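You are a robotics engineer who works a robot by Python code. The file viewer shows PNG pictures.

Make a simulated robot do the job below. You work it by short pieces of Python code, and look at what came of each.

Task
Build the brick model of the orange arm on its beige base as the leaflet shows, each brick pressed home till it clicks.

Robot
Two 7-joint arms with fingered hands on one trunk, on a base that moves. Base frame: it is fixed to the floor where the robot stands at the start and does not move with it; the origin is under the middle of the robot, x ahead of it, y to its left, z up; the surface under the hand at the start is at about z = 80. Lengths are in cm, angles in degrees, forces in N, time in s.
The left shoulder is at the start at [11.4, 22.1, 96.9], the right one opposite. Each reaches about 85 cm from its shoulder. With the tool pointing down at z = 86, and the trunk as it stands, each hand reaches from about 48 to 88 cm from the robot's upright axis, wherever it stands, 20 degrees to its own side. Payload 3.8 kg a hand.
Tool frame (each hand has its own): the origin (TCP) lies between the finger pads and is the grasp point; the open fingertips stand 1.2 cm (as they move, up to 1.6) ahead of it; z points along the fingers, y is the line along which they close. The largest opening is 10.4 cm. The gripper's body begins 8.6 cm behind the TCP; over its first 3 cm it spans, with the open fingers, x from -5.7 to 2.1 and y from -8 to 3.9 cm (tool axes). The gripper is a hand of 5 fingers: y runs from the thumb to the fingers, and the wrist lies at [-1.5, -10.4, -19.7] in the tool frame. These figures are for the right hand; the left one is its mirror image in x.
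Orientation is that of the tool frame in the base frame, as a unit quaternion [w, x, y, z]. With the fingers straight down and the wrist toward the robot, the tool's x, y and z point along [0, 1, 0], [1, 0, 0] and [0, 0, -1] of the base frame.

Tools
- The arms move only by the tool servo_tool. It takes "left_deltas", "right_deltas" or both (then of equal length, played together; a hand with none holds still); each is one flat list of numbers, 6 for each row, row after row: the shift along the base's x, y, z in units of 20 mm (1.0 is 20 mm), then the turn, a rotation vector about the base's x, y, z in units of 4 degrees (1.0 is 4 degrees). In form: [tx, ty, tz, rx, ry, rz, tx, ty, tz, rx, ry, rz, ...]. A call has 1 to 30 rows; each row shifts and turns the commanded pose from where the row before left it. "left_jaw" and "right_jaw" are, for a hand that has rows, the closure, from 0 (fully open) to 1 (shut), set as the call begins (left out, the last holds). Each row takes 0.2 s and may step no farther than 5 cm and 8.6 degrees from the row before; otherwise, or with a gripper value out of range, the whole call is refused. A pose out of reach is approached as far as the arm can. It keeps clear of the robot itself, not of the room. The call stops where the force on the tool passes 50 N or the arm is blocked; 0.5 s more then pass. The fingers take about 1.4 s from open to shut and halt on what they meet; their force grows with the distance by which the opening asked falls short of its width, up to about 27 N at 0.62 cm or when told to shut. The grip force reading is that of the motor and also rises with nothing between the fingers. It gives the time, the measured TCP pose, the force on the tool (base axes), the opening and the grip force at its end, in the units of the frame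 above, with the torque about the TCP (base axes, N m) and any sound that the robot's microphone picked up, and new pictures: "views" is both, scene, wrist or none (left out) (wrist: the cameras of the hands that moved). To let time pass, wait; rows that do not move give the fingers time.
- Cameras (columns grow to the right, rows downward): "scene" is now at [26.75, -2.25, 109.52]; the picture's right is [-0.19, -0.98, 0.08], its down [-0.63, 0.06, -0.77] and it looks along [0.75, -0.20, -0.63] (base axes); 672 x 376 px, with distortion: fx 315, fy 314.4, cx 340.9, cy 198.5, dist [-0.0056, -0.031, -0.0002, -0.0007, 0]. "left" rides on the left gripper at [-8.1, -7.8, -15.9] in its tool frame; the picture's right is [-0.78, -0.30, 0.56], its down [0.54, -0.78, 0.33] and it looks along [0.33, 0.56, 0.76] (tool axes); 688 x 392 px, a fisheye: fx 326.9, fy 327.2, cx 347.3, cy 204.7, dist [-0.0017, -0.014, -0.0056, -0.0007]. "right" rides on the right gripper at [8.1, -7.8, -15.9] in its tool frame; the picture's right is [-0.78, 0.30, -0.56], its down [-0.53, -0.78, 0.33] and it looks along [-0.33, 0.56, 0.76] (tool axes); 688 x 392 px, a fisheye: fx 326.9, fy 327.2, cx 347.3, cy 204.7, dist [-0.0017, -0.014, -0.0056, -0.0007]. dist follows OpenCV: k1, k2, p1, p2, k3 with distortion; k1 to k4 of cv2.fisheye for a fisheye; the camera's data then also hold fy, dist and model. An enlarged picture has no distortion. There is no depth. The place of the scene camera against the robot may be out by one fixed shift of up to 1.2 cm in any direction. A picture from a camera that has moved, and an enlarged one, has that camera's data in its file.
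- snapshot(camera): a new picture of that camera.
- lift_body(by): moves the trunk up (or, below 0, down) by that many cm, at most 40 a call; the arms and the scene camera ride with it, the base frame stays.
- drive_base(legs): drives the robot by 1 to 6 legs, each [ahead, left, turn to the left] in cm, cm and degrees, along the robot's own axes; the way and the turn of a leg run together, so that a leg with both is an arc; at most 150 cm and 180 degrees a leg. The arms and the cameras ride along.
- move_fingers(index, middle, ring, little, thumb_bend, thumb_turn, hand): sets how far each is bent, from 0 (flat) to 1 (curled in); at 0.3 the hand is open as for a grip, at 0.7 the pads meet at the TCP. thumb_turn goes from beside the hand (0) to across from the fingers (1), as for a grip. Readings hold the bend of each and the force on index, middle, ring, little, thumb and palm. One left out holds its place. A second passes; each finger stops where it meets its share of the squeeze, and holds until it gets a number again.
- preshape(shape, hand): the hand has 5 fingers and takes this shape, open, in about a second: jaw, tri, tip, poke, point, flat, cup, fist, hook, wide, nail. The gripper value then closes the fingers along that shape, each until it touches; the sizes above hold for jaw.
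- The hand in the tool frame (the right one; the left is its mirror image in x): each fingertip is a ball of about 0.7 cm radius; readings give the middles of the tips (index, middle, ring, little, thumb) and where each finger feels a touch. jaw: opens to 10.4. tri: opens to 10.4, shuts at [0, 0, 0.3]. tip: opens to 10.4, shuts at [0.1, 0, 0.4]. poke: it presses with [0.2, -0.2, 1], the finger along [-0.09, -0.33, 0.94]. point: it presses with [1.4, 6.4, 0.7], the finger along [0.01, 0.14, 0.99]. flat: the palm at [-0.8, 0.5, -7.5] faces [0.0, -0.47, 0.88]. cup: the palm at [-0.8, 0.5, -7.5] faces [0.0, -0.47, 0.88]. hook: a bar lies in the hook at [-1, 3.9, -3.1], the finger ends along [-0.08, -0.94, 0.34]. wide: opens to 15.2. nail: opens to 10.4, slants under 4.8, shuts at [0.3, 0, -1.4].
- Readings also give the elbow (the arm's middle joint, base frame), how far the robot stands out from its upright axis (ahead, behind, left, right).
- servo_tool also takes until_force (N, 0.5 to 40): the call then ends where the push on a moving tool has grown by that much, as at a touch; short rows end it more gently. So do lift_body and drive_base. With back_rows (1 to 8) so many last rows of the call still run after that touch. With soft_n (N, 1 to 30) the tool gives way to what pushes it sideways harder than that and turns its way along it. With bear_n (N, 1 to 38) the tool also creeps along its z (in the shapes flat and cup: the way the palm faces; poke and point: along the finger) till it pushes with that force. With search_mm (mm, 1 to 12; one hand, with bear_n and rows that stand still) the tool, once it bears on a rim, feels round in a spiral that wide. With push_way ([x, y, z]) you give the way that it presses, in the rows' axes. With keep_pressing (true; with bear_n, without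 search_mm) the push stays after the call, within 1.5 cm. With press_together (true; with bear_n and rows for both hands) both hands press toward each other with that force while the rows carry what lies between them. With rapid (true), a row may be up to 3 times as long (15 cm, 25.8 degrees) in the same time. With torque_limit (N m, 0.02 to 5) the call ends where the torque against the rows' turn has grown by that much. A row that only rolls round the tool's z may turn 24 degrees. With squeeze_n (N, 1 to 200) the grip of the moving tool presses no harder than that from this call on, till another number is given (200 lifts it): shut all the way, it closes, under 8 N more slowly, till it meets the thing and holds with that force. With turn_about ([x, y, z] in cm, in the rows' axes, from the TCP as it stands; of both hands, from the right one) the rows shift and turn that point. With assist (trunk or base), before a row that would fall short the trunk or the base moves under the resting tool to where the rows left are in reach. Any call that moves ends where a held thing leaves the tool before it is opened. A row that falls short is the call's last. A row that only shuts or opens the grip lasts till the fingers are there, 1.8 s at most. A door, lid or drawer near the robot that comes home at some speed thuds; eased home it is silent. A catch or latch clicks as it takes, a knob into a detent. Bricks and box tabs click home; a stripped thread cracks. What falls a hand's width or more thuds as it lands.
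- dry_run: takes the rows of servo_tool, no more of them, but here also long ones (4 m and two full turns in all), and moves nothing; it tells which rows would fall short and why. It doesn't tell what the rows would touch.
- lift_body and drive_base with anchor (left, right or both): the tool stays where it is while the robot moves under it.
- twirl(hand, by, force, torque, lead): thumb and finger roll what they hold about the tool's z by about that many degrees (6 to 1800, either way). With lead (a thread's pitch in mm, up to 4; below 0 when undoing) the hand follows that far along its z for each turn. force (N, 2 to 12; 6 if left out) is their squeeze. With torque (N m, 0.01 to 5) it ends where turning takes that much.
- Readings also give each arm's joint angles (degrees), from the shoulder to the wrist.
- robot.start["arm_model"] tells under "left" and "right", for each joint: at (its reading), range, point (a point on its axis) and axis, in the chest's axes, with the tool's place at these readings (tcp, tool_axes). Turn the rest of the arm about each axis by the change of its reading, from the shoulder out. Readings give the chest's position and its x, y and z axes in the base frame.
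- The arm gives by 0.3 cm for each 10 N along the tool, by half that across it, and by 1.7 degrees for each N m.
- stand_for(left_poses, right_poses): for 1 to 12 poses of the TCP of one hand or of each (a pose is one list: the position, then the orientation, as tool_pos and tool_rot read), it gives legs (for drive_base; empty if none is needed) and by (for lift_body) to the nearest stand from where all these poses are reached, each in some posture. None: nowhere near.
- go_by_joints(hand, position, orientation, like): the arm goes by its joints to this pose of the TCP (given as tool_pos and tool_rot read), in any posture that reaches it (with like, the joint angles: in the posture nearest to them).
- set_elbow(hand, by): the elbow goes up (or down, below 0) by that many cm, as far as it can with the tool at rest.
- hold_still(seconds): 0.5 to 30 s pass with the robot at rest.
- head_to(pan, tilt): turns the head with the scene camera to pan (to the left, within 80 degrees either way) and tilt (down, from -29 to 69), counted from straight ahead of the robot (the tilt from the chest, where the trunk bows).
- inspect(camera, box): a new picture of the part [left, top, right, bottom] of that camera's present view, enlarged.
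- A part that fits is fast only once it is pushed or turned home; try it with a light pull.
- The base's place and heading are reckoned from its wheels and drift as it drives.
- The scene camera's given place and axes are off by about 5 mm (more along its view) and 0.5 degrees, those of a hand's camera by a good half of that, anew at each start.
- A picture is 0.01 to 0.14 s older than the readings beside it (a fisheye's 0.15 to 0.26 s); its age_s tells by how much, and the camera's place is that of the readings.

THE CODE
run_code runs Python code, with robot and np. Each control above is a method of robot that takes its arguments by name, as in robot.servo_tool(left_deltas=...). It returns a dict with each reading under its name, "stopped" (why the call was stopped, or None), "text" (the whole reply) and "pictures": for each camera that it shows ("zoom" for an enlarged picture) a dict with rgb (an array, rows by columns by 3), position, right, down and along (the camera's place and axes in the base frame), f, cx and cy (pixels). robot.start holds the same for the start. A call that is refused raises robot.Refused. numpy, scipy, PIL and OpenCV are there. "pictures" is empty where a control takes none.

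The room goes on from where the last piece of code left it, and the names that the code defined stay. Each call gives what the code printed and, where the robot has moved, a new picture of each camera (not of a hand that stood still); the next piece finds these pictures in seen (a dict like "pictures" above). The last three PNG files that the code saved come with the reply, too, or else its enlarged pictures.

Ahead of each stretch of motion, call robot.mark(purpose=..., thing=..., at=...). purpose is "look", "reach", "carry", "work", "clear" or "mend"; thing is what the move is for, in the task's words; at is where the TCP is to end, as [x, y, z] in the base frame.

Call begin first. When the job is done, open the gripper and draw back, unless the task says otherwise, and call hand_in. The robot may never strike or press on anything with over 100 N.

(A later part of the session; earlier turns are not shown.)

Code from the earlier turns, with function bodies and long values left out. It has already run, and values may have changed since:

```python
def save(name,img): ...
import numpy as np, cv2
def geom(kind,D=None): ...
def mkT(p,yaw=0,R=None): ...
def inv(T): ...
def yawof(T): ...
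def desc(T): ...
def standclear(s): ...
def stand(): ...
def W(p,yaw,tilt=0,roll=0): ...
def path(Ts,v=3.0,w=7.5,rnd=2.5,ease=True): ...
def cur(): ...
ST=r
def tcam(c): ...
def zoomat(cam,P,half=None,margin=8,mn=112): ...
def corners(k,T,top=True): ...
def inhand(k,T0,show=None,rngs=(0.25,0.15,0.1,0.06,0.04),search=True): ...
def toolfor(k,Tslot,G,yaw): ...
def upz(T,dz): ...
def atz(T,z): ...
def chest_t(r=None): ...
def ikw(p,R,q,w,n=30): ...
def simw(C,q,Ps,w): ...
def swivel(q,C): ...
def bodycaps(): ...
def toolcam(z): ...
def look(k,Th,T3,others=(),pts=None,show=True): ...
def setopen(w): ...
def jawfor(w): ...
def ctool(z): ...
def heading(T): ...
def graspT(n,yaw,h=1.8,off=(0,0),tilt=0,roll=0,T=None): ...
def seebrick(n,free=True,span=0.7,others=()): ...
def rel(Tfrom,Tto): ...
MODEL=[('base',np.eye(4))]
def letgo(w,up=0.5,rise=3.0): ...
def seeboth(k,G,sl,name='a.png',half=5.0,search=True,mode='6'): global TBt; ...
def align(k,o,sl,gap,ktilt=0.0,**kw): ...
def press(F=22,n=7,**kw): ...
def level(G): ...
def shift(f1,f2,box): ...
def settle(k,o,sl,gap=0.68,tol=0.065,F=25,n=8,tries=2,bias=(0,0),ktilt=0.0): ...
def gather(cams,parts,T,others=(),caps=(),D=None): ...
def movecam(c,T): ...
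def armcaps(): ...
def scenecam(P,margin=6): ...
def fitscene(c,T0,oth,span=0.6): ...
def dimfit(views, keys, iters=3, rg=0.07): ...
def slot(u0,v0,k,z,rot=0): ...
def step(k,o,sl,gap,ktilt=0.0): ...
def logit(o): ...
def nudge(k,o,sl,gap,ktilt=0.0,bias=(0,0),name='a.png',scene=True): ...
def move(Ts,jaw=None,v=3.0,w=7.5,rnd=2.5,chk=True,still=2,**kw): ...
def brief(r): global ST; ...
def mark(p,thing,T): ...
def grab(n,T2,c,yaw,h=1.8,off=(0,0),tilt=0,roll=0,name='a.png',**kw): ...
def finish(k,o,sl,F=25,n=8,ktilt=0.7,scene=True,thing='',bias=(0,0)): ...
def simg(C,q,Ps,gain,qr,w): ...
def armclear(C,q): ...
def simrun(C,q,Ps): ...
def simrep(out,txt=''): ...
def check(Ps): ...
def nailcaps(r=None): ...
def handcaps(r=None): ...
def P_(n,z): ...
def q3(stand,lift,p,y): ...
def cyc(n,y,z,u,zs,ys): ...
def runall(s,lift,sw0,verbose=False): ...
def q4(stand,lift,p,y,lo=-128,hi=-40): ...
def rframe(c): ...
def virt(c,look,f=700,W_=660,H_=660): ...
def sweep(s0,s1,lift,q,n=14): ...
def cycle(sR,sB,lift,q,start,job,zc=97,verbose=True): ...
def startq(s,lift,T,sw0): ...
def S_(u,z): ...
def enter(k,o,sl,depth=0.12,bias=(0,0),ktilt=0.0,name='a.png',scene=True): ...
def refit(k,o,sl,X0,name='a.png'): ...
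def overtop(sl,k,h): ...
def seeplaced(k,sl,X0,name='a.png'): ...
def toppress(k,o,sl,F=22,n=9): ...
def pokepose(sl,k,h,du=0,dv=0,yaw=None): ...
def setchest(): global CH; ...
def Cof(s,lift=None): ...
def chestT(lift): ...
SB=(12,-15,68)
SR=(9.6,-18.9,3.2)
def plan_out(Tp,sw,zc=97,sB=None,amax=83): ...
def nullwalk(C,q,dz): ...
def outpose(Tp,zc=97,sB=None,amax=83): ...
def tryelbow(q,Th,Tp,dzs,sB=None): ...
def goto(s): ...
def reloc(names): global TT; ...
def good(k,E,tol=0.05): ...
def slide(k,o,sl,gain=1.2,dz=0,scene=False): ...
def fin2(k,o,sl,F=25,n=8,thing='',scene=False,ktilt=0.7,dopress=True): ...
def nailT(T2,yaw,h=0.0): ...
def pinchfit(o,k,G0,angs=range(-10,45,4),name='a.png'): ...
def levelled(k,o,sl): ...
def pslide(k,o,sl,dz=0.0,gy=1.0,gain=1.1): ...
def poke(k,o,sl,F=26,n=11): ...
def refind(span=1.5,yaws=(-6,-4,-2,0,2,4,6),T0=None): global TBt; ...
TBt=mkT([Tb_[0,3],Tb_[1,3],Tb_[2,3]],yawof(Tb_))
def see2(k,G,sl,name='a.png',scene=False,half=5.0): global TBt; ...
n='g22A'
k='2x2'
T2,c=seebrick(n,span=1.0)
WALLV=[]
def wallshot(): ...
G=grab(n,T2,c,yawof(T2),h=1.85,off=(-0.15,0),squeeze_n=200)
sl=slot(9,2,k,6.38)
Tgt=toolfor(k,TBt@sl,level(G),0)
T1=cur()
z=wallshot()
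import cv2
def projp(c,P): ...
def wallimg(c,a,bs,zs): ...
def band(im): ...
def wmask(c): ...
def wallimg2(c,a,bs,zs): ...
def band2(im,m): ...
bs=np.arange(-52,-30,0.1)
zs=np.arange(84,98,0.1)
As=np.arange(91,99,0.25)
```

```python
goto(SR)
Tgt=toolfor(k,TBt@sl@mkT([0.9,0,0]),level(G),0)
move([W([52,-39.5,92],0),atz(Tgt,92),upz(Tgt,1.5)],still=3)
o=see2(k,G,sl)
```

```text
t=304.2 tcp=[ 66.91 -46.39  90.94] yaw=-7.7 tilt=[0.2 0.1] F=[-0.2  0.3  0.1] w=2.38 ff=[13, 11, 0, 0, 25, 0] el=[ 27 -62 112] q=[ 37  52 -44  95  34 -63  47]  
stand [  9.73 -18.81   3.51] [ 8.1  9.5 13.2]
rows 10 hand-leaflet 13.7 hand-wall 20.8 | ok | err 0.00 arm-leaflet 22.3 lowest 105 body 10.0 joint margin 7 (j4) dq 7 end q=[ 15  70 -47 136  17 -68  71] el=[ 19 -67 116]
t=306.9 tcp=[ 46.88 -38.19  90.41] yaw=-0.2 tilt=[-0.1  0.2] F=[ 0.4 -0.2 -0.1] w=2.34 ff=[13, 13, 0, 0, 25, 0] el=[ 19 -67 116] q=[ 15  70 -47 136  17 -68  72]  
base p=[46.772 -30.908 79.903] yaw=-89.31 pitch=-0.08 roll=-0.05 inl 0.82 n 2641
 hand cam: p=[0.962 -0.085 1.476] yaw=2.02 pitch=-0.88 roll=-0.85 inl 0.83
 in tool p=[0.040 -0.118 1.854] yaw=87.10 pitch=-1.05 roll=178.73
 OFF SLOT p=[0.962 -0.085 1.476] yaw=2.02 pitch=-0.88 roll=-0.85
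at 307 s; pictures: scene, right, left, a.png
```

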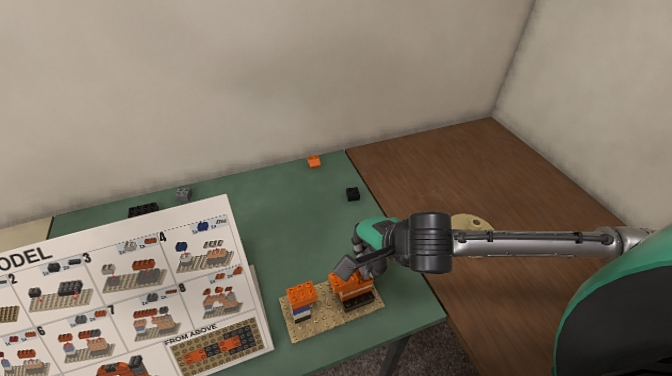

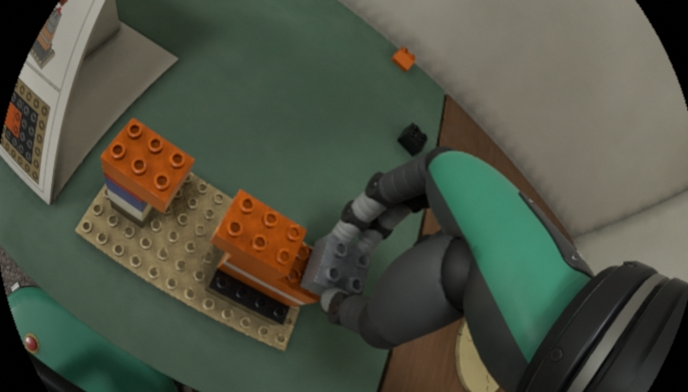

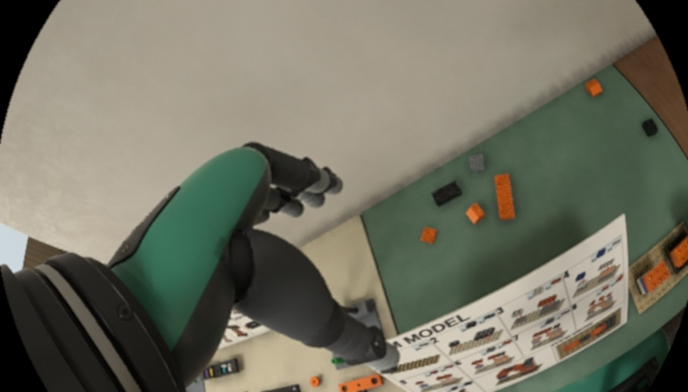

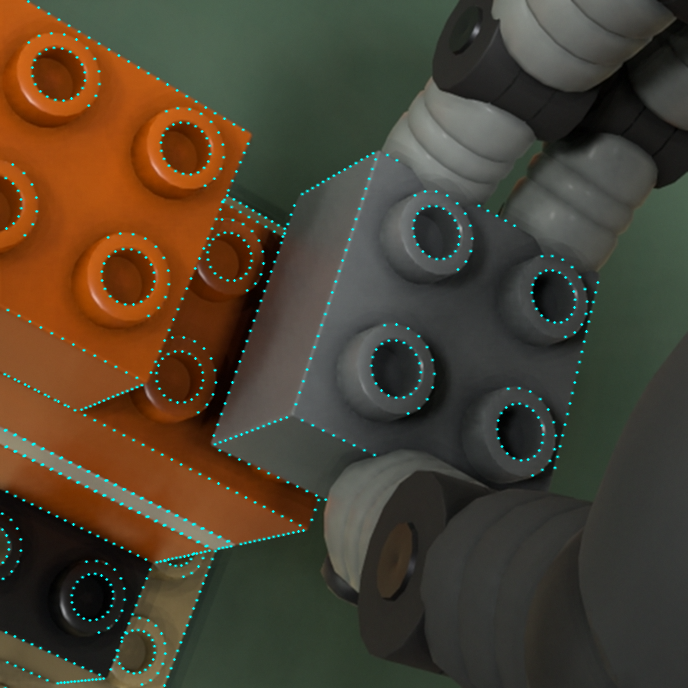

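```python
o=nudge(k,o,sl,0.65,ktilt=0.8,bias=(0.17,0),scene=False)
```

```text
t=308.0 tcp=[ 46.97 -37.7   89.54] yaw=-1.6 tilt=[-0.7  0.6] F=[-1.1 -0.8  0.4] w=2.34 ff=[13, 12, 0, 0, 26, 0] el=[ 19 -67 115] q=[ 14  67 -48 135  14 -70  73]  
base p=[46.762 -30.901 79.989] yaw=-89.42 pitch=-0.08 roll=0.01 inl 0.81 n 2375
 hand cam: p=[0.225 0.002 0.618] yaw=-0.27 pitch=-0.56 roll=-0.32 inl 0.73
 in tool p=[0.077 -0.126 1.826] yaw=87.87 pitch=-1.08 roll=178.81
 OFF SLOT p=[0.225 0.002 0.618] yaw=-0.27 pitch=-0.56 roll=-0.32
at 308 s; pictures: scene, right, a.png
```

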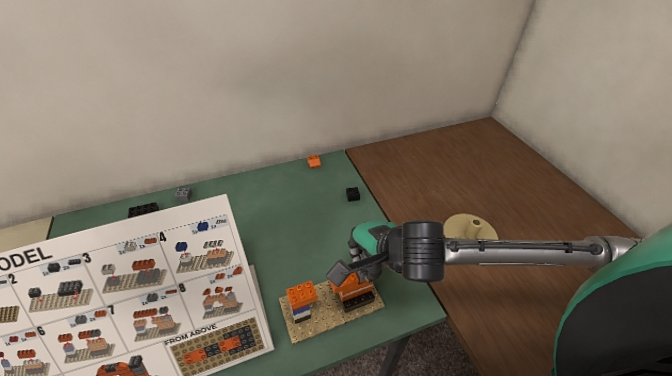

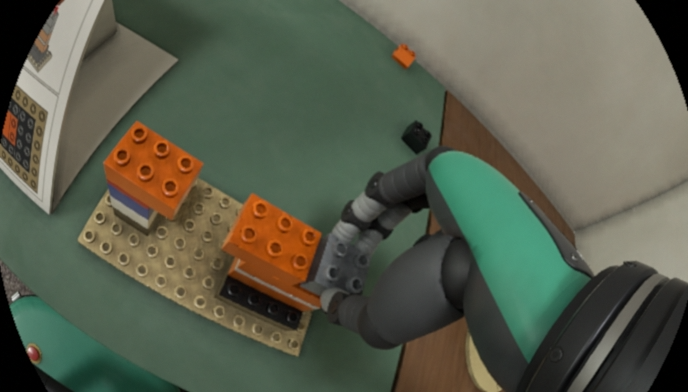

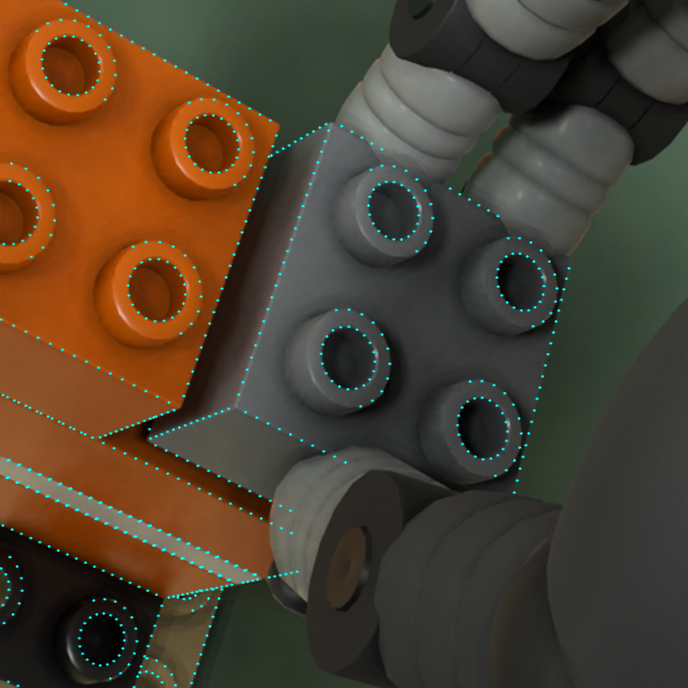

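```python
o=fin2(k,o,sl,22,7,'gray 2x2 brick')
```

```text
t=309.3 tcp=[ 46.94 -37.44  89.34] yaw=-1.6 tilt=[-0.7  0.6] F=[-0.5 -0.7  3.3] w=2.34 ff=[13, 12, 0, 0, 26, 0] el=[ 19 -66 114] q=[ 14  67 -48 135  13 -70  73]  
base p=[46.716 -31.014 79.972] yaw=-89.20 pitch=-0.12 roll=-0.08 inl 0.82 n 2389
 hand cam: p=[-0.050 -0.039 0.406] yaw=-0.26 pitch=-0.27 roll=-0.24 inl 0.80
 in tool p=[0.096 -0.128 1.817] yaw=87.85 pitch=-1.16 roll=179.10
 OFF SLOT p=[-0.050 -0.039 0.406] yaw=-0.26 pitch=-0.27 roll=-0.24
t=310.2 tcp=[ 46.95 -37.45  89.34] yaw=-1.6 tilt=[-0.7  0.6] F=[-1.1 -0.8  4. ] w=2.34 ff=[13, 12, 0, 0, 26, 0] el=[ 19 -66 114] q=[ 14  67 -48 135  13 -69  73]  
base p=[46.723 -31.006 79.959] yaw=-89.23 pitch=-0.11 roll=-0.08 inl 0.83 n 2364
 hand cam: p=[-0.059 -0.044 0.418] yaw=-0.34 pitch=-0.17 roll=-0.20 inl 0.76
 in tool p=[0.112 -0.131 1.809] yaw=87.99 pitch=-1.11 roll=179.22
 OFF SLOT p=[-0.059 -0.044 0.418] yaw=-0.34 pitch=-0.17 roll=-0.20
t=311.1 tcp=[ 46.99 -37.46  89.34] yaw=-1.1 tilt=[-0.8  0.6] F=[-1.7 -0.2  3.1] w=2.34 ff=[13, 12, 0, 0, 26, 0] el=[ 19 -67 114] q=[ 14  67 -48 135  14 -69  73]  
base p=[46.852 -31.045 80.129] yaw=-89.24 pitch=-0.08 roll=0.02 inl 0.84 n 2369
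 hand cam: p=[-0.051 -0.043 0.409] yaw=-0.27 pitch=-0.34 roll=-0.27 inl 0.78
 in tool p=[0.121 -0.143 1.804] yaw=88.50 pitch=-1.16 roll=179.02
 OFF SLOT p=[-0.051 -0.043 0.409] yaw=-0.27 pitch=-0.34 roll=-0.27
NOT PRESSED
click False
at 311 s; pictures: scene, a.png
```

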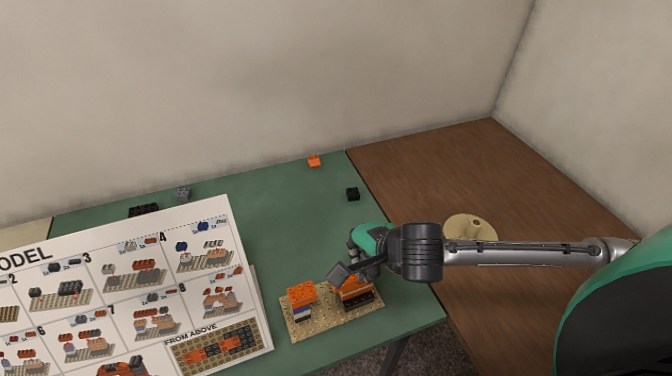

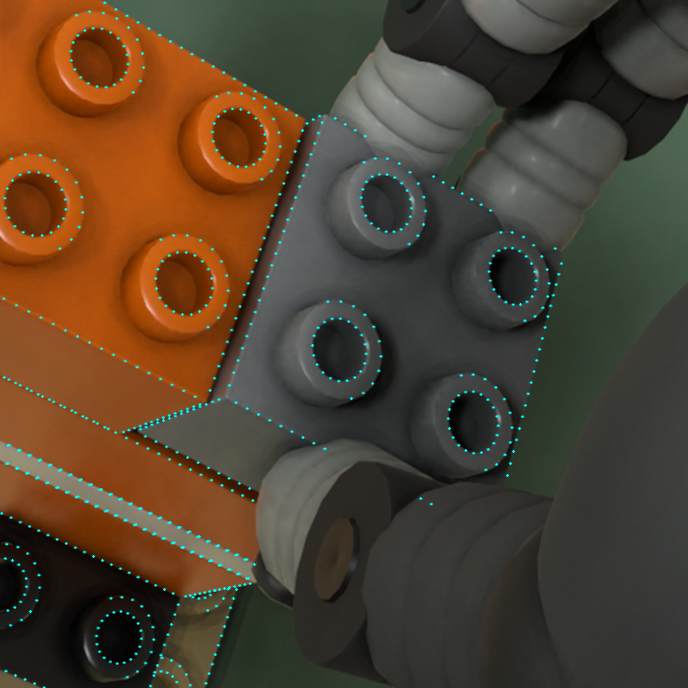

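```python
r=press(22,7); o=see2(k,o['G'],sl); print('click' in r['text'])
```

```text
t=312.7 tcp=[ 47.06 -37.43  88.73] yaw=-1.1 tilt=[-1.2  0.7] F=[-2.7 -3.4 20.8] w=2.34 ff=[14, 13, 0, 0, 31, 0] el=[ 19 -67 114] q=[ 13  66 -48 134  12 -68  73]  ['heard: click']
base p=[46.831 -30.966 79.971] yaw=-89.32 pitch=0.14 roll=0.00 inl 0.84 n 2296
 hand cam: p=[-0.053 -0.035 0.081] yaw=-0.16 pitch=0.30 roll=0.15 inl 0.85
 in tool p=[0.150 -0.175 1.682] yaw=88.32 pitch=-1.26 roll=179.66
 OFF SLOT p=[-0.053 -0.035 0.081] yaw=-0.16 pitch=0.30 roll=0.15
True
at 313 s; pictures: scene, right, a.png
```

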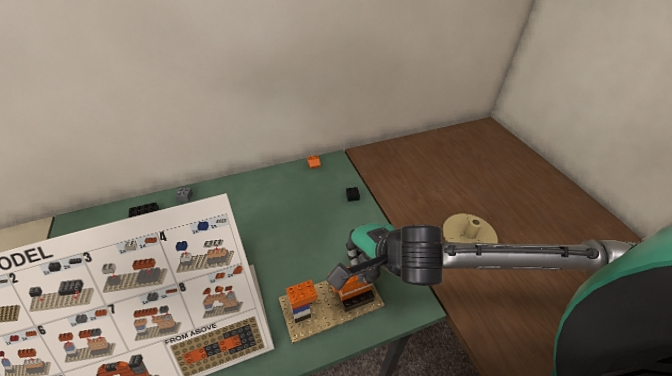

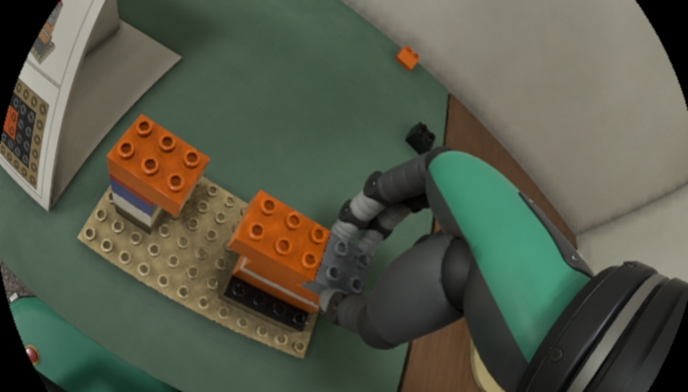

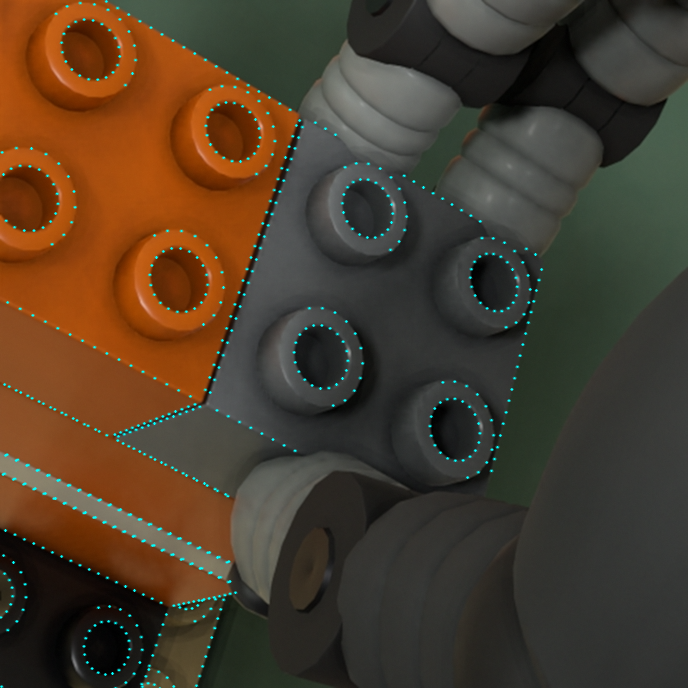

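```python
MODEL.append((k,sl))
mark('clear','gray 2x2 brick',upz(cur(),4))
letgo(4.6,up=1.0,rise=2.8)
q=np.array(ST['right_joint angles'],float); C=Cof(stand())
n='o26'; k='2x6'; Tp=graspT(n,69.4,1.85)
for s in [(11,-17,40),(11,-16,50),(12,-15,58),SB]:
    To,Th=outpose(Tp,zc=93,sB=s)
    out=simrun(C,q,path([cur(),upz(cur(),1.0),To])); simrep(out,'out %s %s %.0f %s'%(s,np.round(To[:3,3],1),heading(To),np.round(standclear(s),1)))
    tryelbow(out[-1][0],Th,Tp,(0,5),sB=s)
```

```text
t=314.2 tcp=[ 46.99 -37.47  91.71] yaw=-1.1 tilt=[-0.9  0.9] F=[ 0.4  0.3 -0.5] w=4.72 ff=[0, 0, 0, 0, 0, 0] el=[ 20 -67 115] q=[ 15  69 -46 138  17 -71  72]  
out (11, -17, 40) [ 70.1 -49.8  93. ] 33 [12.1  3.5  8.8] err 0.01 arm-leaflet 24.4 lowest 106 body 10.1 joint margin 6 (j4) dq 12 end q=[ 47  52 -45  72  78 -54 -25] el=[ 30 -62 115]
elbow +0 sweep [11.  7.  8.] err 0.01 arm-leaflet 6.5 lowest 97 body 9.0 joint margin 53 (j4) dq 5 end q=[ 43  42 -46  55  81 -44 -39] el=[ 51 -36 111]
elbow +5 sweep [12.  7.  8.] err 0.01 arm-leaflet 7.5 lowest 97 body 9.6 joint margin 53 (j4) dq 5 end q=[ 56  48 -75  55 101 -34 -39] el=[ 53 -36 115]
out (11, -16, 50) [ 63.1 -60.5  93. ] 23 [12.6  3.3  9.4] err 0.01 arm-leaflet 24.4 lowest 106 body 11.5 joint margin 6 (j4) dq 14 end q=[ 31  72 -39  83  88 -45 -21] el=[ 22 -68 119]
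elbow +0 sweep [12.  7.  8.] err 0.01 arm-leaflet 8.0 lowest 97 body 10.8 joint margin 61 (j4) dq 4 end q=[ 28  60 -41  68  89 -37 -33] el=[ 54 -38 114]
elbow +5 sweep [13.  7.  8.] err 0.01 arm-leaflet 9.1 lowest 97 body 11.3 joint margin 48 (j5) dq 5 end q=[ 59  67 -91  68 116 -23 -39] el=[ 56 -36 120]
out (12, -15, 58) [ 55.4 -67.3  93. ] 15 [11.2  2.6 10.5] err 0.01 arm-leaflet 24.4 lowest 106 body 11.5 joint margin 6 (j4) dq 20 end q=[  7  96 -35  93 113 -25 -26] el=[ 17 -70 129]
elbow +0 sweep [14.  7.  8.] err 0.01 arm-leaflet 9.6 lowest 97 body 11.9 joint margin 51 (j5) dq 5 end q=[  7  76 -35  79 103 -25 -33] el=[ 57 -37 119]
elbow +5 sweep [14.  7.  8.] err 1.62 arm-leaflet 10.3 lowest 98 body 11.9 joint margin 0 (j1) dq 19 end q=[-66 106  16  84 164  -7 -68] el=[ 60 -32 128]
out (12, -15, 68) [ 46.2 -74.5  93. ] 5 [ 8.4  3.5 11.3] err 0.00 arm-leaflet 24.4 lowest 106 body 11.5 joint margin 5 (j4) dq 8 end q=[  0 116 -53  98  23  14  81] el=[ 17 -68 138]
elbow +0 sweep [14.  7.  8.] err 0.01 arm-leaflet 10.8 lowest 97 body 11.8 joint margin 31 (j2) dq 6 end q=[ -9  95 -44  84  13  10  80] el=[ 61 -30 127]
elbow +5 sweep [14.  7.  8.] err 0.01 arm-leaflet 11.3 lowest 97 body 10.5 joint margin 12 (j1) dq 7 end q=[-54 114 -21  84  78  25  36] el=[ 62 -22 131]
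at 314 s; pictures: scene, right
```

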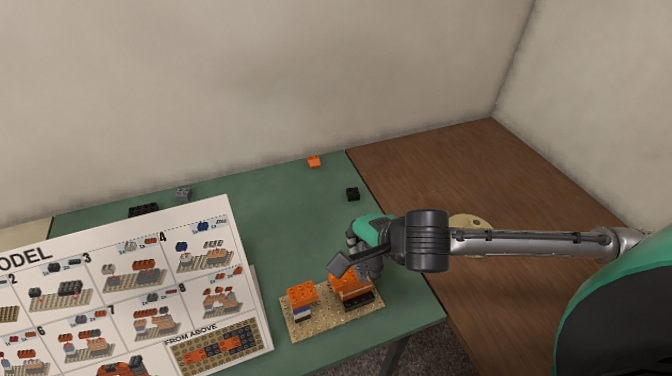

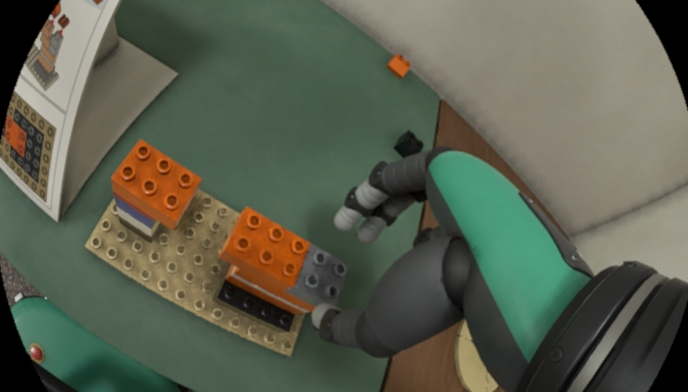

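```python
SC=(10.8,-17,42); mark('reach','orange 2x6 brick',Tp)
To,Th=outpose(Tp,zc=93,sB=SC)
move([upz(cur(),1.0),To],jaw=jawfor(5.2),still=0)
sw=sweep(tuple(stand()),SC,27,np.array(ST['right_joint angles'],float))[0]; print(sw); assert sw.min()>4
goto(SC)
reloc(['o26','slB'])
Tp=graspT(n,69.4,1.85)
move([upz(Tp,3.5)],still=3)
T2,c=seebrick(n)
```

```text
rows 12 hand-leaflet 17.1 hand-wall 17.8 | ok | err 0.01 arm-leaflet 24.4 lowest 106 body 10.4 joint margin 6 (j4) dq 12 end q=[ 45  56 -44  75  79 -53 -23] el=[ 28 -63 115]
t=317.0 tcp=[ 69.16 -52.04  92.75] yaw=30.9 tilt=[0.3 0.1] F=[-0.6 -0.9  0.2] w=5.18 ff=[0, 0, 0, 0, 0, 0] el=[ 28 -63 115] q=[ 44  55 -42  74  78 -54 -24]  
[10.56  6.74  8.06]
t=319.2 tcp=[77.63 -5.23 92.79] yaw=69.9 tilt=[0.2 0.1] F=[-0.9 -0.6 -0.6] w=5.18 ff=[0, 0, 0, 0, 0, 0] el=[ 53 -40 115] q=[ 44  55 -42  74  78 -54 -23]  
stand [ 10.7  -17.28  42.61] [12.2  3.7  8.3]
reloc score 0.50 inl 0.86 shift [ 0.11 -0.03 -0.07] yaw -0.48
rows 5 hand-leaflet 6.0 hand-wall 8.6 | ok | err 0.00 arm-leaflet 8.0 lowest 100 body 9.8 joint margin 61 (j6) dq 3 end q=[ 40  50 -43  65  79 -46 -31] el=[ 52 -38 112]
t=320.9 tcp=[77.84 -6.09 85.49] yaw=69.4 tilt=[-0.1  0. ] F=[-0.8  0.4 -0.2] w=5.18 ff=[0, 0, 0, 0, 0, 0] el=[ 52 -38 112] q=[ 40  50 -42  65  79 -46 -31]  
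o26 seen: score 0.60 p=[77.836 -6.360 80.020] yaw=-20.72 pitch=0.00 roll=0.00 inl 1.0 n 546 | from map [-0.13 -0.35  0.05] -0.1 | in tool [ 0.1  -0.12  5.29]
at 321 s; pictures: scene, right, left, 704_zoom.png, 708_zoom.png
```

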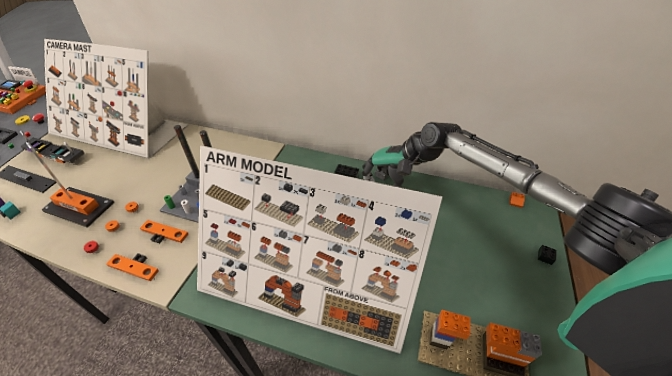

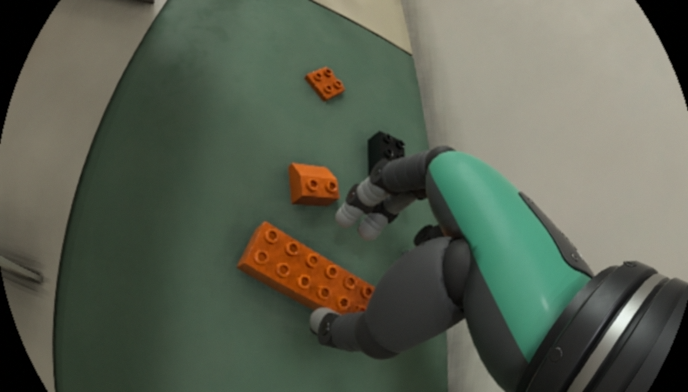

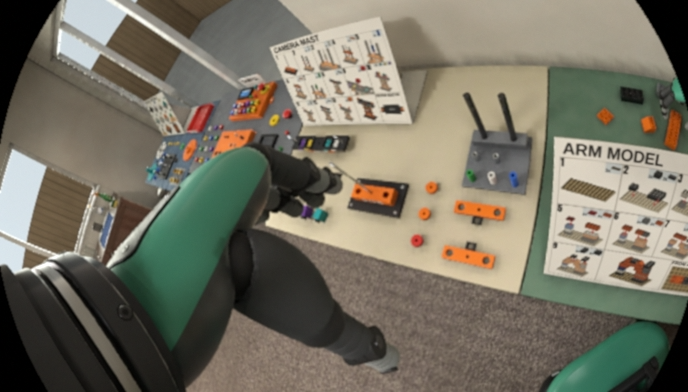

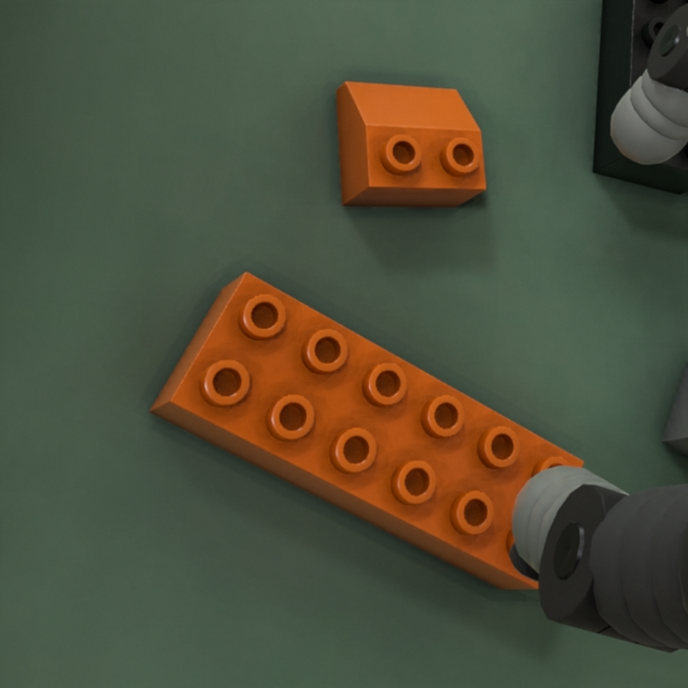

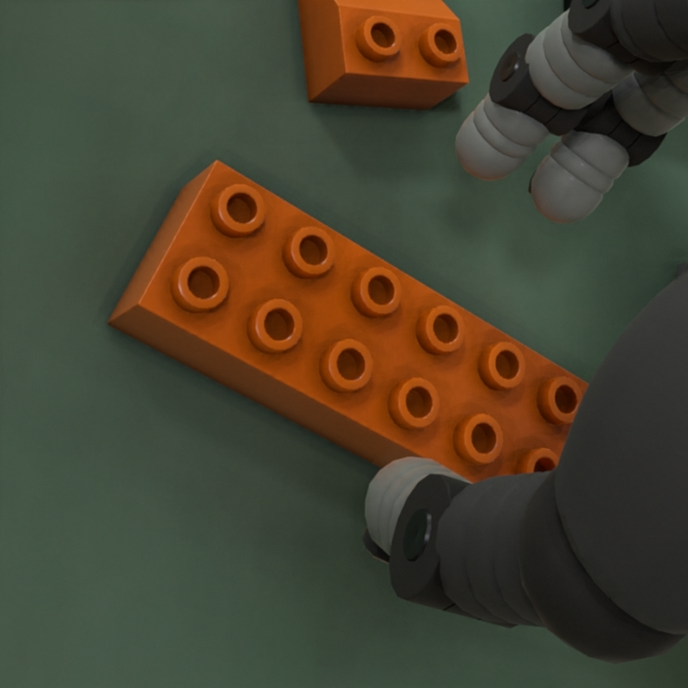

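```python
G=grab(n,T2,c,yawof(T2)+90,h=1.85,squeeze_n=200)
sl=slot(2,2,k,8.29)
Tgt=toolfor(k,TBt@sl,level(G),0); mark('carry','orange 2x6 brick',Tgt); print(desc(Tgt))
T1=cur(); move([upz(T1,4),W([76,-9,93],62)],still=0)
q=np.array(ST['right_joint angles'],float)
for s in [SR,(7.5,-18.9,3.2),(6,-18.9,3.2)]:
    sw,Tend=sweep(tuple(stand()),s,27,q); print(s,sw,np.round(Tend[:3,3],1))
    simrep(simrun(Cof(s),q,path([Tend,W([52,-37,94],5),atz(Tgt,94),Tgt])))
```

```text
t=322.2 tcp=[77.81 -6.21 81.99] yaw=69.4 tilt=[-0.1  0. ] F=[0.9 0.1 0.2] w=5.18 ff=[0, 0, 0, 0, 0, 0] el=[ 52 -37 111] q=[ 38  46 -42  60  80 -44 -35]  
t=323.7 tcp=[77.83 -6.18 81.97] yaw=69.4 tilt=[-0.1  0. ] F=[-1.   0.8 -0.4] w=2.85 ff=[0, 1, 0, 0, 1, 0] el=[ 52 -37 111] q=[ 38  46 -42  60  80 -44 -35]  
held inl 0.92 | in tool p=[0.008 -0.202 1.895] yaw=178.45 pitch=0.07 roll=179.73 [None, [-0.86, 1.31, 0.39], None, None, [0.02, -1.83, 0.33]]
p=[47.015 -29.377 90.766] yaw=89.12 pitch=0.00 roll=-180.00
rows 6 hand-leaflet 4.5 hand-wall 8.8 | ok | err 0.00 arm-leaflet 7.1 lowest 97 body 9.4 joint margin 57 (j4) dq 8 end q=[ 36  64 -40  87  74 -49  -8] el=[ 52 -44 116]
t=325.8 tcp=[76.04 -9.   92.84] yaw=61.8 tilt=[ 0.2 -0. ] F=[-0.1  0.  -0.7] w=2.14 ff=[15, 12, 0, 0, 27, 0] el=[ 52 -45 116] q=[ 36  64 -40  86  73 -49  -8]  
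(9.6, -18.9, 3.2) [10.72  4.51 10.21] [ 65.3 -53.8  93.1]
 err 0.00 arm-leaflet 18.6 lowest 103 body 9.4 joint margin 9 (j4) dq 11 end q=[ 23  49 -55 132  10 -85  69] el=[ 23 -61 108]
(7.5, -18.9, 3.2) [10.72  4.31 10.48] [ 63.2 -53.8  93.1]
 err 0.01 arm-leaflet 18.6 lowest 103 body 9.3 joint margin 13 (j4) dq 11 end q=[ 25  47 -55 128  12 -83  68] el=[ 22 -60 108]
(6, -18.9, 3.2) [10.72  4.12 10.6 ] [ 61.7 -53.8  93.1]
 err 0.00 arm-leaflet 18.6 lowest 103 body 9.2 joint margin 16 (j4) dq 11 end q=[ 27  46 -54 126  13 -82  66] el=[ 21 -60 108]
at 326 s; pictures: scene, right, a.png
```

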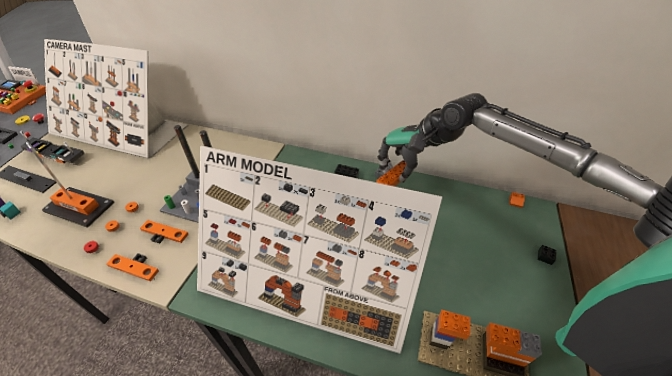

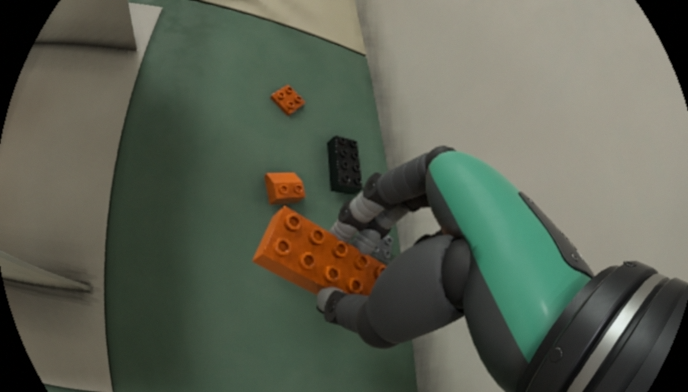

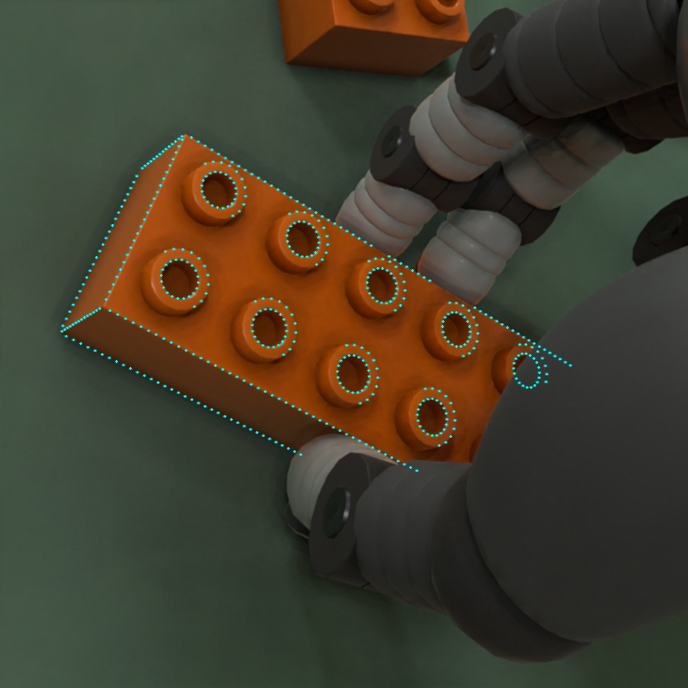

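```python
z0=zoomat('right',corners(k,cur()@G),margin=12)
Th,info,c2=inhand(k,ctool(z0)@G); G=inv(ctool(c2['raw']))@Th; print(info['inl'],desc(G),ST.get('right_touch'))
SR=(7.0,-18.9,3.2)
assert info['inl']>0.7
goto(SR)
Tgt=toolfor(k,TBt@sl,level(G),0)
move([W([52,-37,94],5),atz(Tgt,93.8),upz(Tgt,1.6)],still=3)
o=see2(k,G,sl,half=6.0)
```

```text
0.87 p=[0.028 -0.136 1.876] yaw=178.60 pitch=1.42 roll=179.30 [[0.91, 1.46, 0.35], [-0.78, 1.45, 0.25], None, None, [0.03, -1.74, 0.35]]
t=328.2 tcp=[ 62.46 -54.26  92.79] yaw=21.5 tilt=[ 0.1 -0.1] F=[-0.7  0.1 -0.1] w=2.14 ff=[15, 12, 0, 0, 27, 0] el=[ 21 -66 116] q=[ 36  64 -40  87  73 -49  -7]  
stand [  7.34 -18.83   2.49] [10.2 12.1 13.5]
rows 13 hand-leaflet 9.0 hand-wall 24.9 | ok | err 0.00 arm-leaflet 19.4 lowest 103 body 9.2 joint margin 14 (j4) dq 11 end q=[ 27  47 -54 129  14 -85  66] el=[ 22 -60 108]
t=332.1 tcp=[ 46.9  -29.66  92.29] yaw=-0.3 tilt=[ 0.1 -0.2] F=[ 0.1  0.9 -0.3] w=2.13 ff=[14, 13, 0, 0, 27, 0] el=[ 22 -60 108] q=[ 27  47 -53 130  14 -85  66]  
base p=[46.782 -31.501 79.913] yaw=-89.12 pitch=-0.03 roll=-0.21 inl 0.88 n 4025
 hand cam: p=[-0.240 -0.085 1.599] yaw=-0.24 pitch=-0.16 roll=-0.22 inl 0.91
 in tool p=[0.023 -0.164 1.909] yaw=178.94 pitch=0.04 roll=179.52
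 OFF SLOT p=[-0.240 -0.085 1.599] yaw=-0.24 pitch=-0.16 roll=-0.22
at 332 s; pictures: scene, right, left, a.png
```

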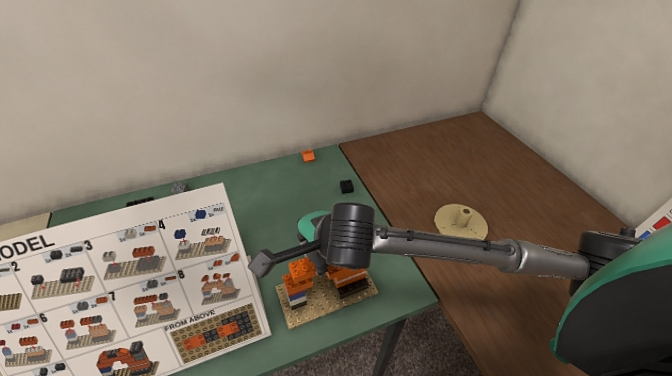

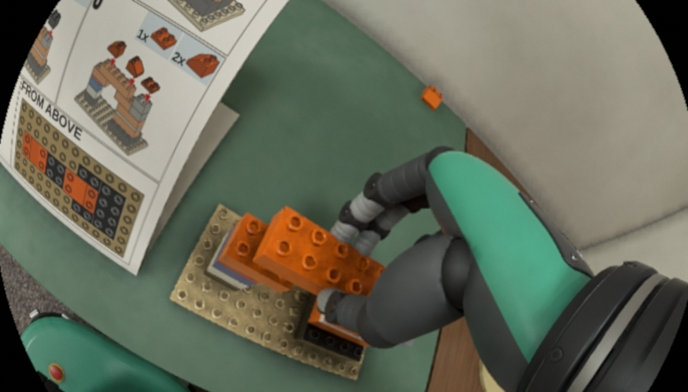

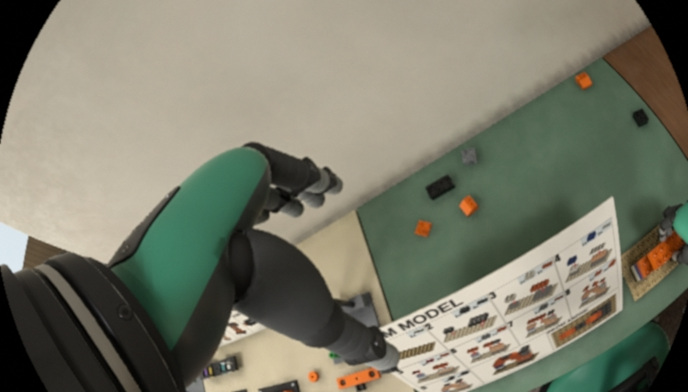

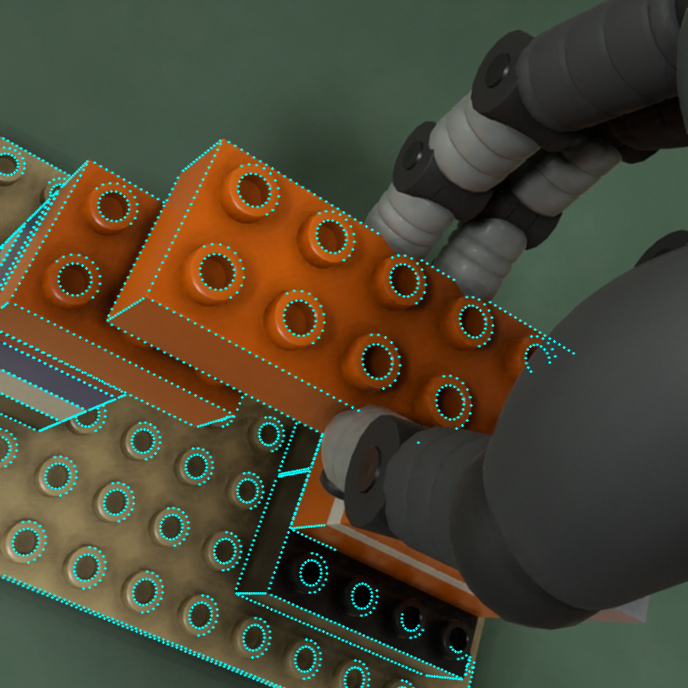

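```python
print(geom(k)['L'])
o=fin2(k,o,sl,26,9,'orange 2x6 brick')
```

```text
4.767500000000001
t=333.2 tcp=[ 47.05 -29.67  91.43] yaw=-0.3 tilt=[-0.4  0.3] F=[-0.4 -0.1  0.1] w=2.09 ff=[14, 13, 0, 0, 27, 0] el=[ 21 -60 108] q=[ 26  48 -53 129  13 -83  66]  
base p=[46.857 -31.197 79.972] yaw=-89.11 pitch=0.01 roll=-0.11 inl 0.88 n 3503
 hand cam: p=[-0.003 -0.049 0.582] yaw=0.12 pitch=0.28 roll=-0.14 inl 0.92
 in tool p=[0.016 -0.166 1.900] yaw=178.62 pitch=0.07 roll=179.48
 OFF SLOT p=[-0.003 -0.049 0.582] yaw=0.12 pitch=0.28 roll=-0.14
t=334.5 tcp=[ 47.16 -29.78  91.27] yaw=-0.3 tilt=[-0.4  0.4] F=[0.3 0.4 4.6] w=2.11 ff=[15, 12, 0, 0, 28, 0] el=[ 21 -60 108] q=[ 25  47 -53 128  13 -83  66]  
base p=[46.798 -31.370 79.927] yaw=-89.03 pitch=-0.06 roll=-0.22 inl 0.88 n 3685
 hand cam: p=[0.044 0.060 0.452] yaw=-0.10 pitch=0.01 roll=-0.19 inl 0.93
 in tool p=[-0.037 -0.177 1.867] yaw=178.87 pitch=0.38 roll=179.28
 OFF SLOT p=[0.044 0.060 0.452] yaw=-0.10 pitch=0.01 roll=-0.19
t=335.4 tcp=[ 47.12 -29.79  91.28] yaw=-0.3 tilt=[-0.4  0.4] F=[0.6 0.3 4.5] w=2.11 ff=[15, 12, 0, 0, 27, 0] el=[ 21 -60 108] q=[ 25  48 -53 129  13 -83  66]  
base p=[46.785 -31.387 79.938] yaw=-89.10 pitch=-0.06 roll=-0.18 inl 0.87 n 3639
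 hand cam: p=[0.038 0.048 0.457] yaw=-0.81 pitch=0.03 roll=-0.09 inl 0.92
 in tool p=[-0.044 -0.173 1.859] yaw=179.61 pitch=0.37 roll=179.35
 OFF SLOT p=[0.038 0.048 0.457] yaw=-0.81 pitch=0.03 roll=-0.09
t=336.3 tcp=[ 47.11 -29.78  91.26] yaw=0.2 tilt=[-0.3 -0. ] F=[-0.  -2.3  6.8] w=2.12 ff=[16, 12, 0, 0, 27, 0] el=[ 21 -60 108] q=[ 26  47 -54 128  13 -83  66]  
base p=[46.838 -31.315 80.025] yaw=-89.12 pitch=-0.04 roll=-0.14 inl 0.88 n 3627
 hand cam: p=[0.042 0.042 0.451] yaw=-0.98 pitch=0.11 roll=-0.07 inl 0.90
 in tool p=[-0.038 -0.179 1.851] yaw=-179.76 pitch=-0.08 roll=179.33
 OFF SLOT p=[0.042 0.042 0.451] yaw=-0.98 pitch=0.11 roll=-0.07
NOT PRESSED
click False
at 336 s; pictures: scene, right, a.png
```

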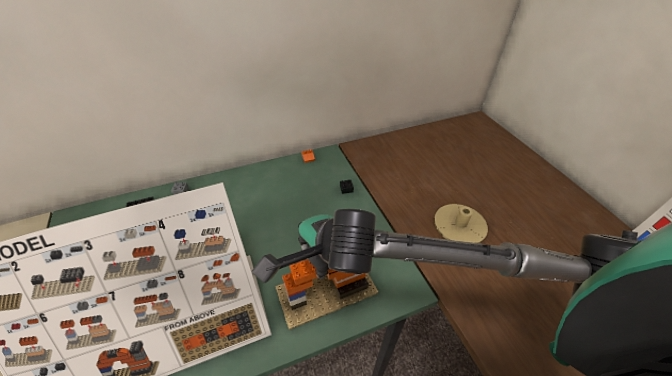

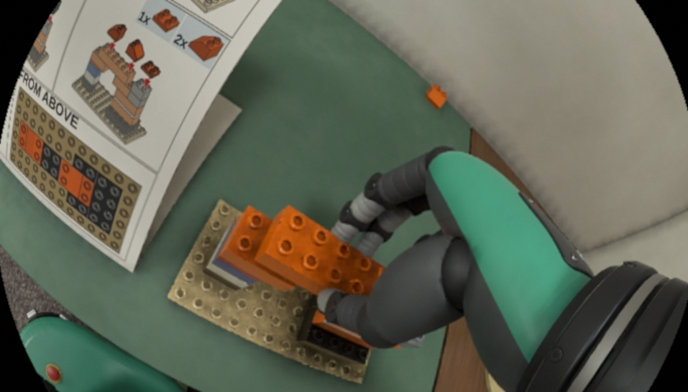

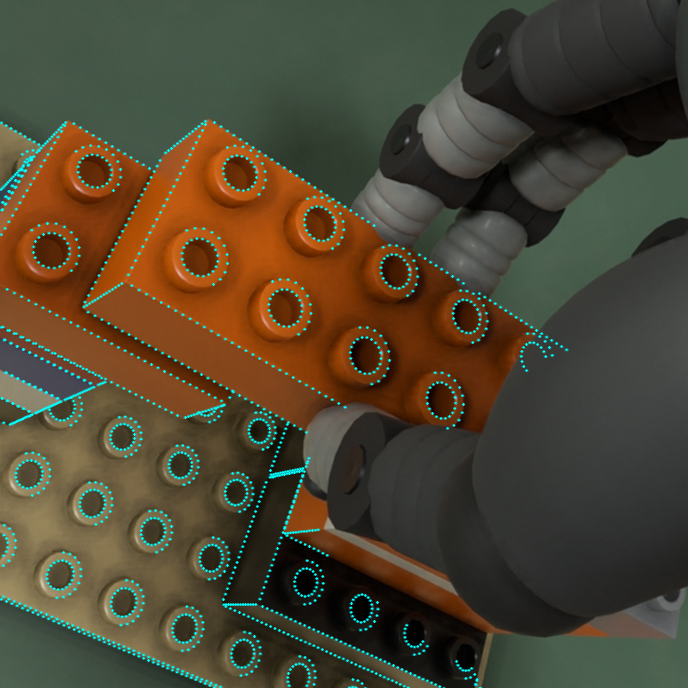

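```python
d=step(k,o,sl,o['E'][2,3]+0.16,0.0); print(d*[2,2,2,4,4,4])
brief(robot.servo_tool(right_deltas=list(d*[1,1,1,1,1,0.6])+[0]*18,views='none')); o=see2(k,o['G'],sl)
```

```text
[-0.05  0.03  0.16  0.   -0.    0.98]
t=337.2 tcp=[ 46.9  -29.71  91.26] yaw=0.9 tilt=[-0.1  0.2] F=[1.1 0.2 1.4] w=2.11 ff=[16, 12, 0, 0, 27, 0] el=[ 21 -61 108] q=[ 25  48 -53 129  13 -82  65]  
base p=[46.713 -31.433 79.953] yaw=-89.35 pitch=-0.07 roll=-0.28 inl 0.88 n 3576
 hand cam: p=[-0.019 -0.037 0.393] yaw=-0.07 pitch=-0.23 roll=-0.08 inl 0.91
 in tool p=[-0.037 -0.165 1.896] yaw=-179.69 pitch=0.44 roll=179.50
 OFF SLOT p=[-0.019 -0.037 0.393] yaw=-0.07 pitch=-0.23 roll=-0.08
at 337 s; pictures: scene, a.png
```

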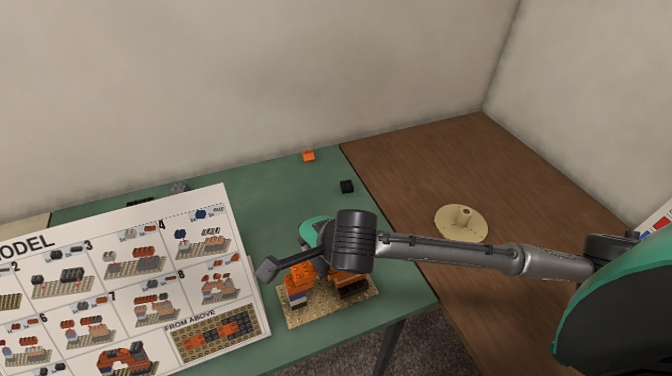

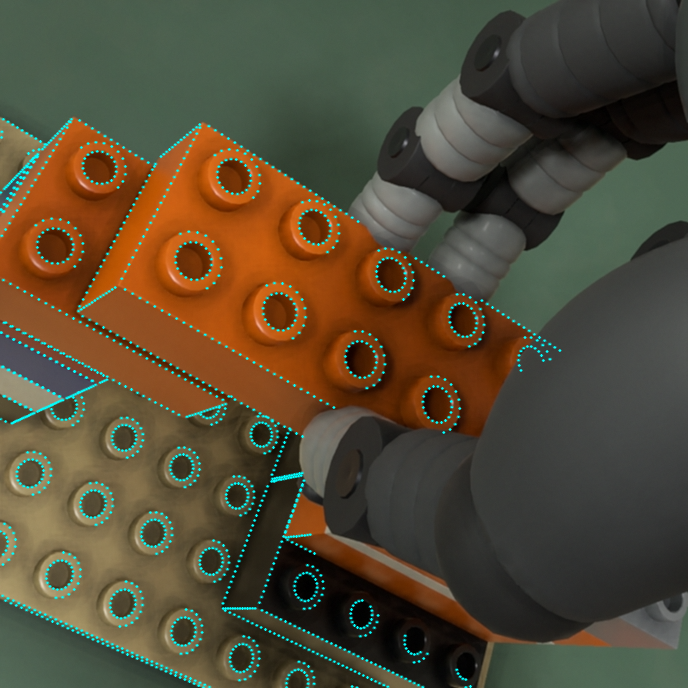

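```python
r=press(26,9); o=see2(k,o['G'],sl); print('click' in r['text'])
```

```text
t=339.2 tcp=[ 46.95 -29.73  90.59] yaw=0.7 tilt=[-0.8  0.3] F=[-1.6 -4.6 25.8] w=2.16 ff=[16, 14, 0, 0, 31, 0] el=[ 21 -60 108] q=[ 24  48 -54 128  12 -81  65]  ['heard: click']
base p=[46.781 -31.247 79.955] yaw=-89.08 pitch=-0.07 roll=-0.03 inl 0.89 n 3439
 hand cam: p=[-0.022 -0.018 0.026] yaw=0.19 pitch=0.07 roll=0.07 inl 0.82
 in tool p=[0.005 -0.251 1.692] yaw=179.55 pitch=0.34 roll=179.15
 OFF SLOT p=[-0.022 -0.018 0.026] yaw=0.19 pitch=0.07 roll=0.07
True
at 339 s; pictures: scene, right, a.png
```

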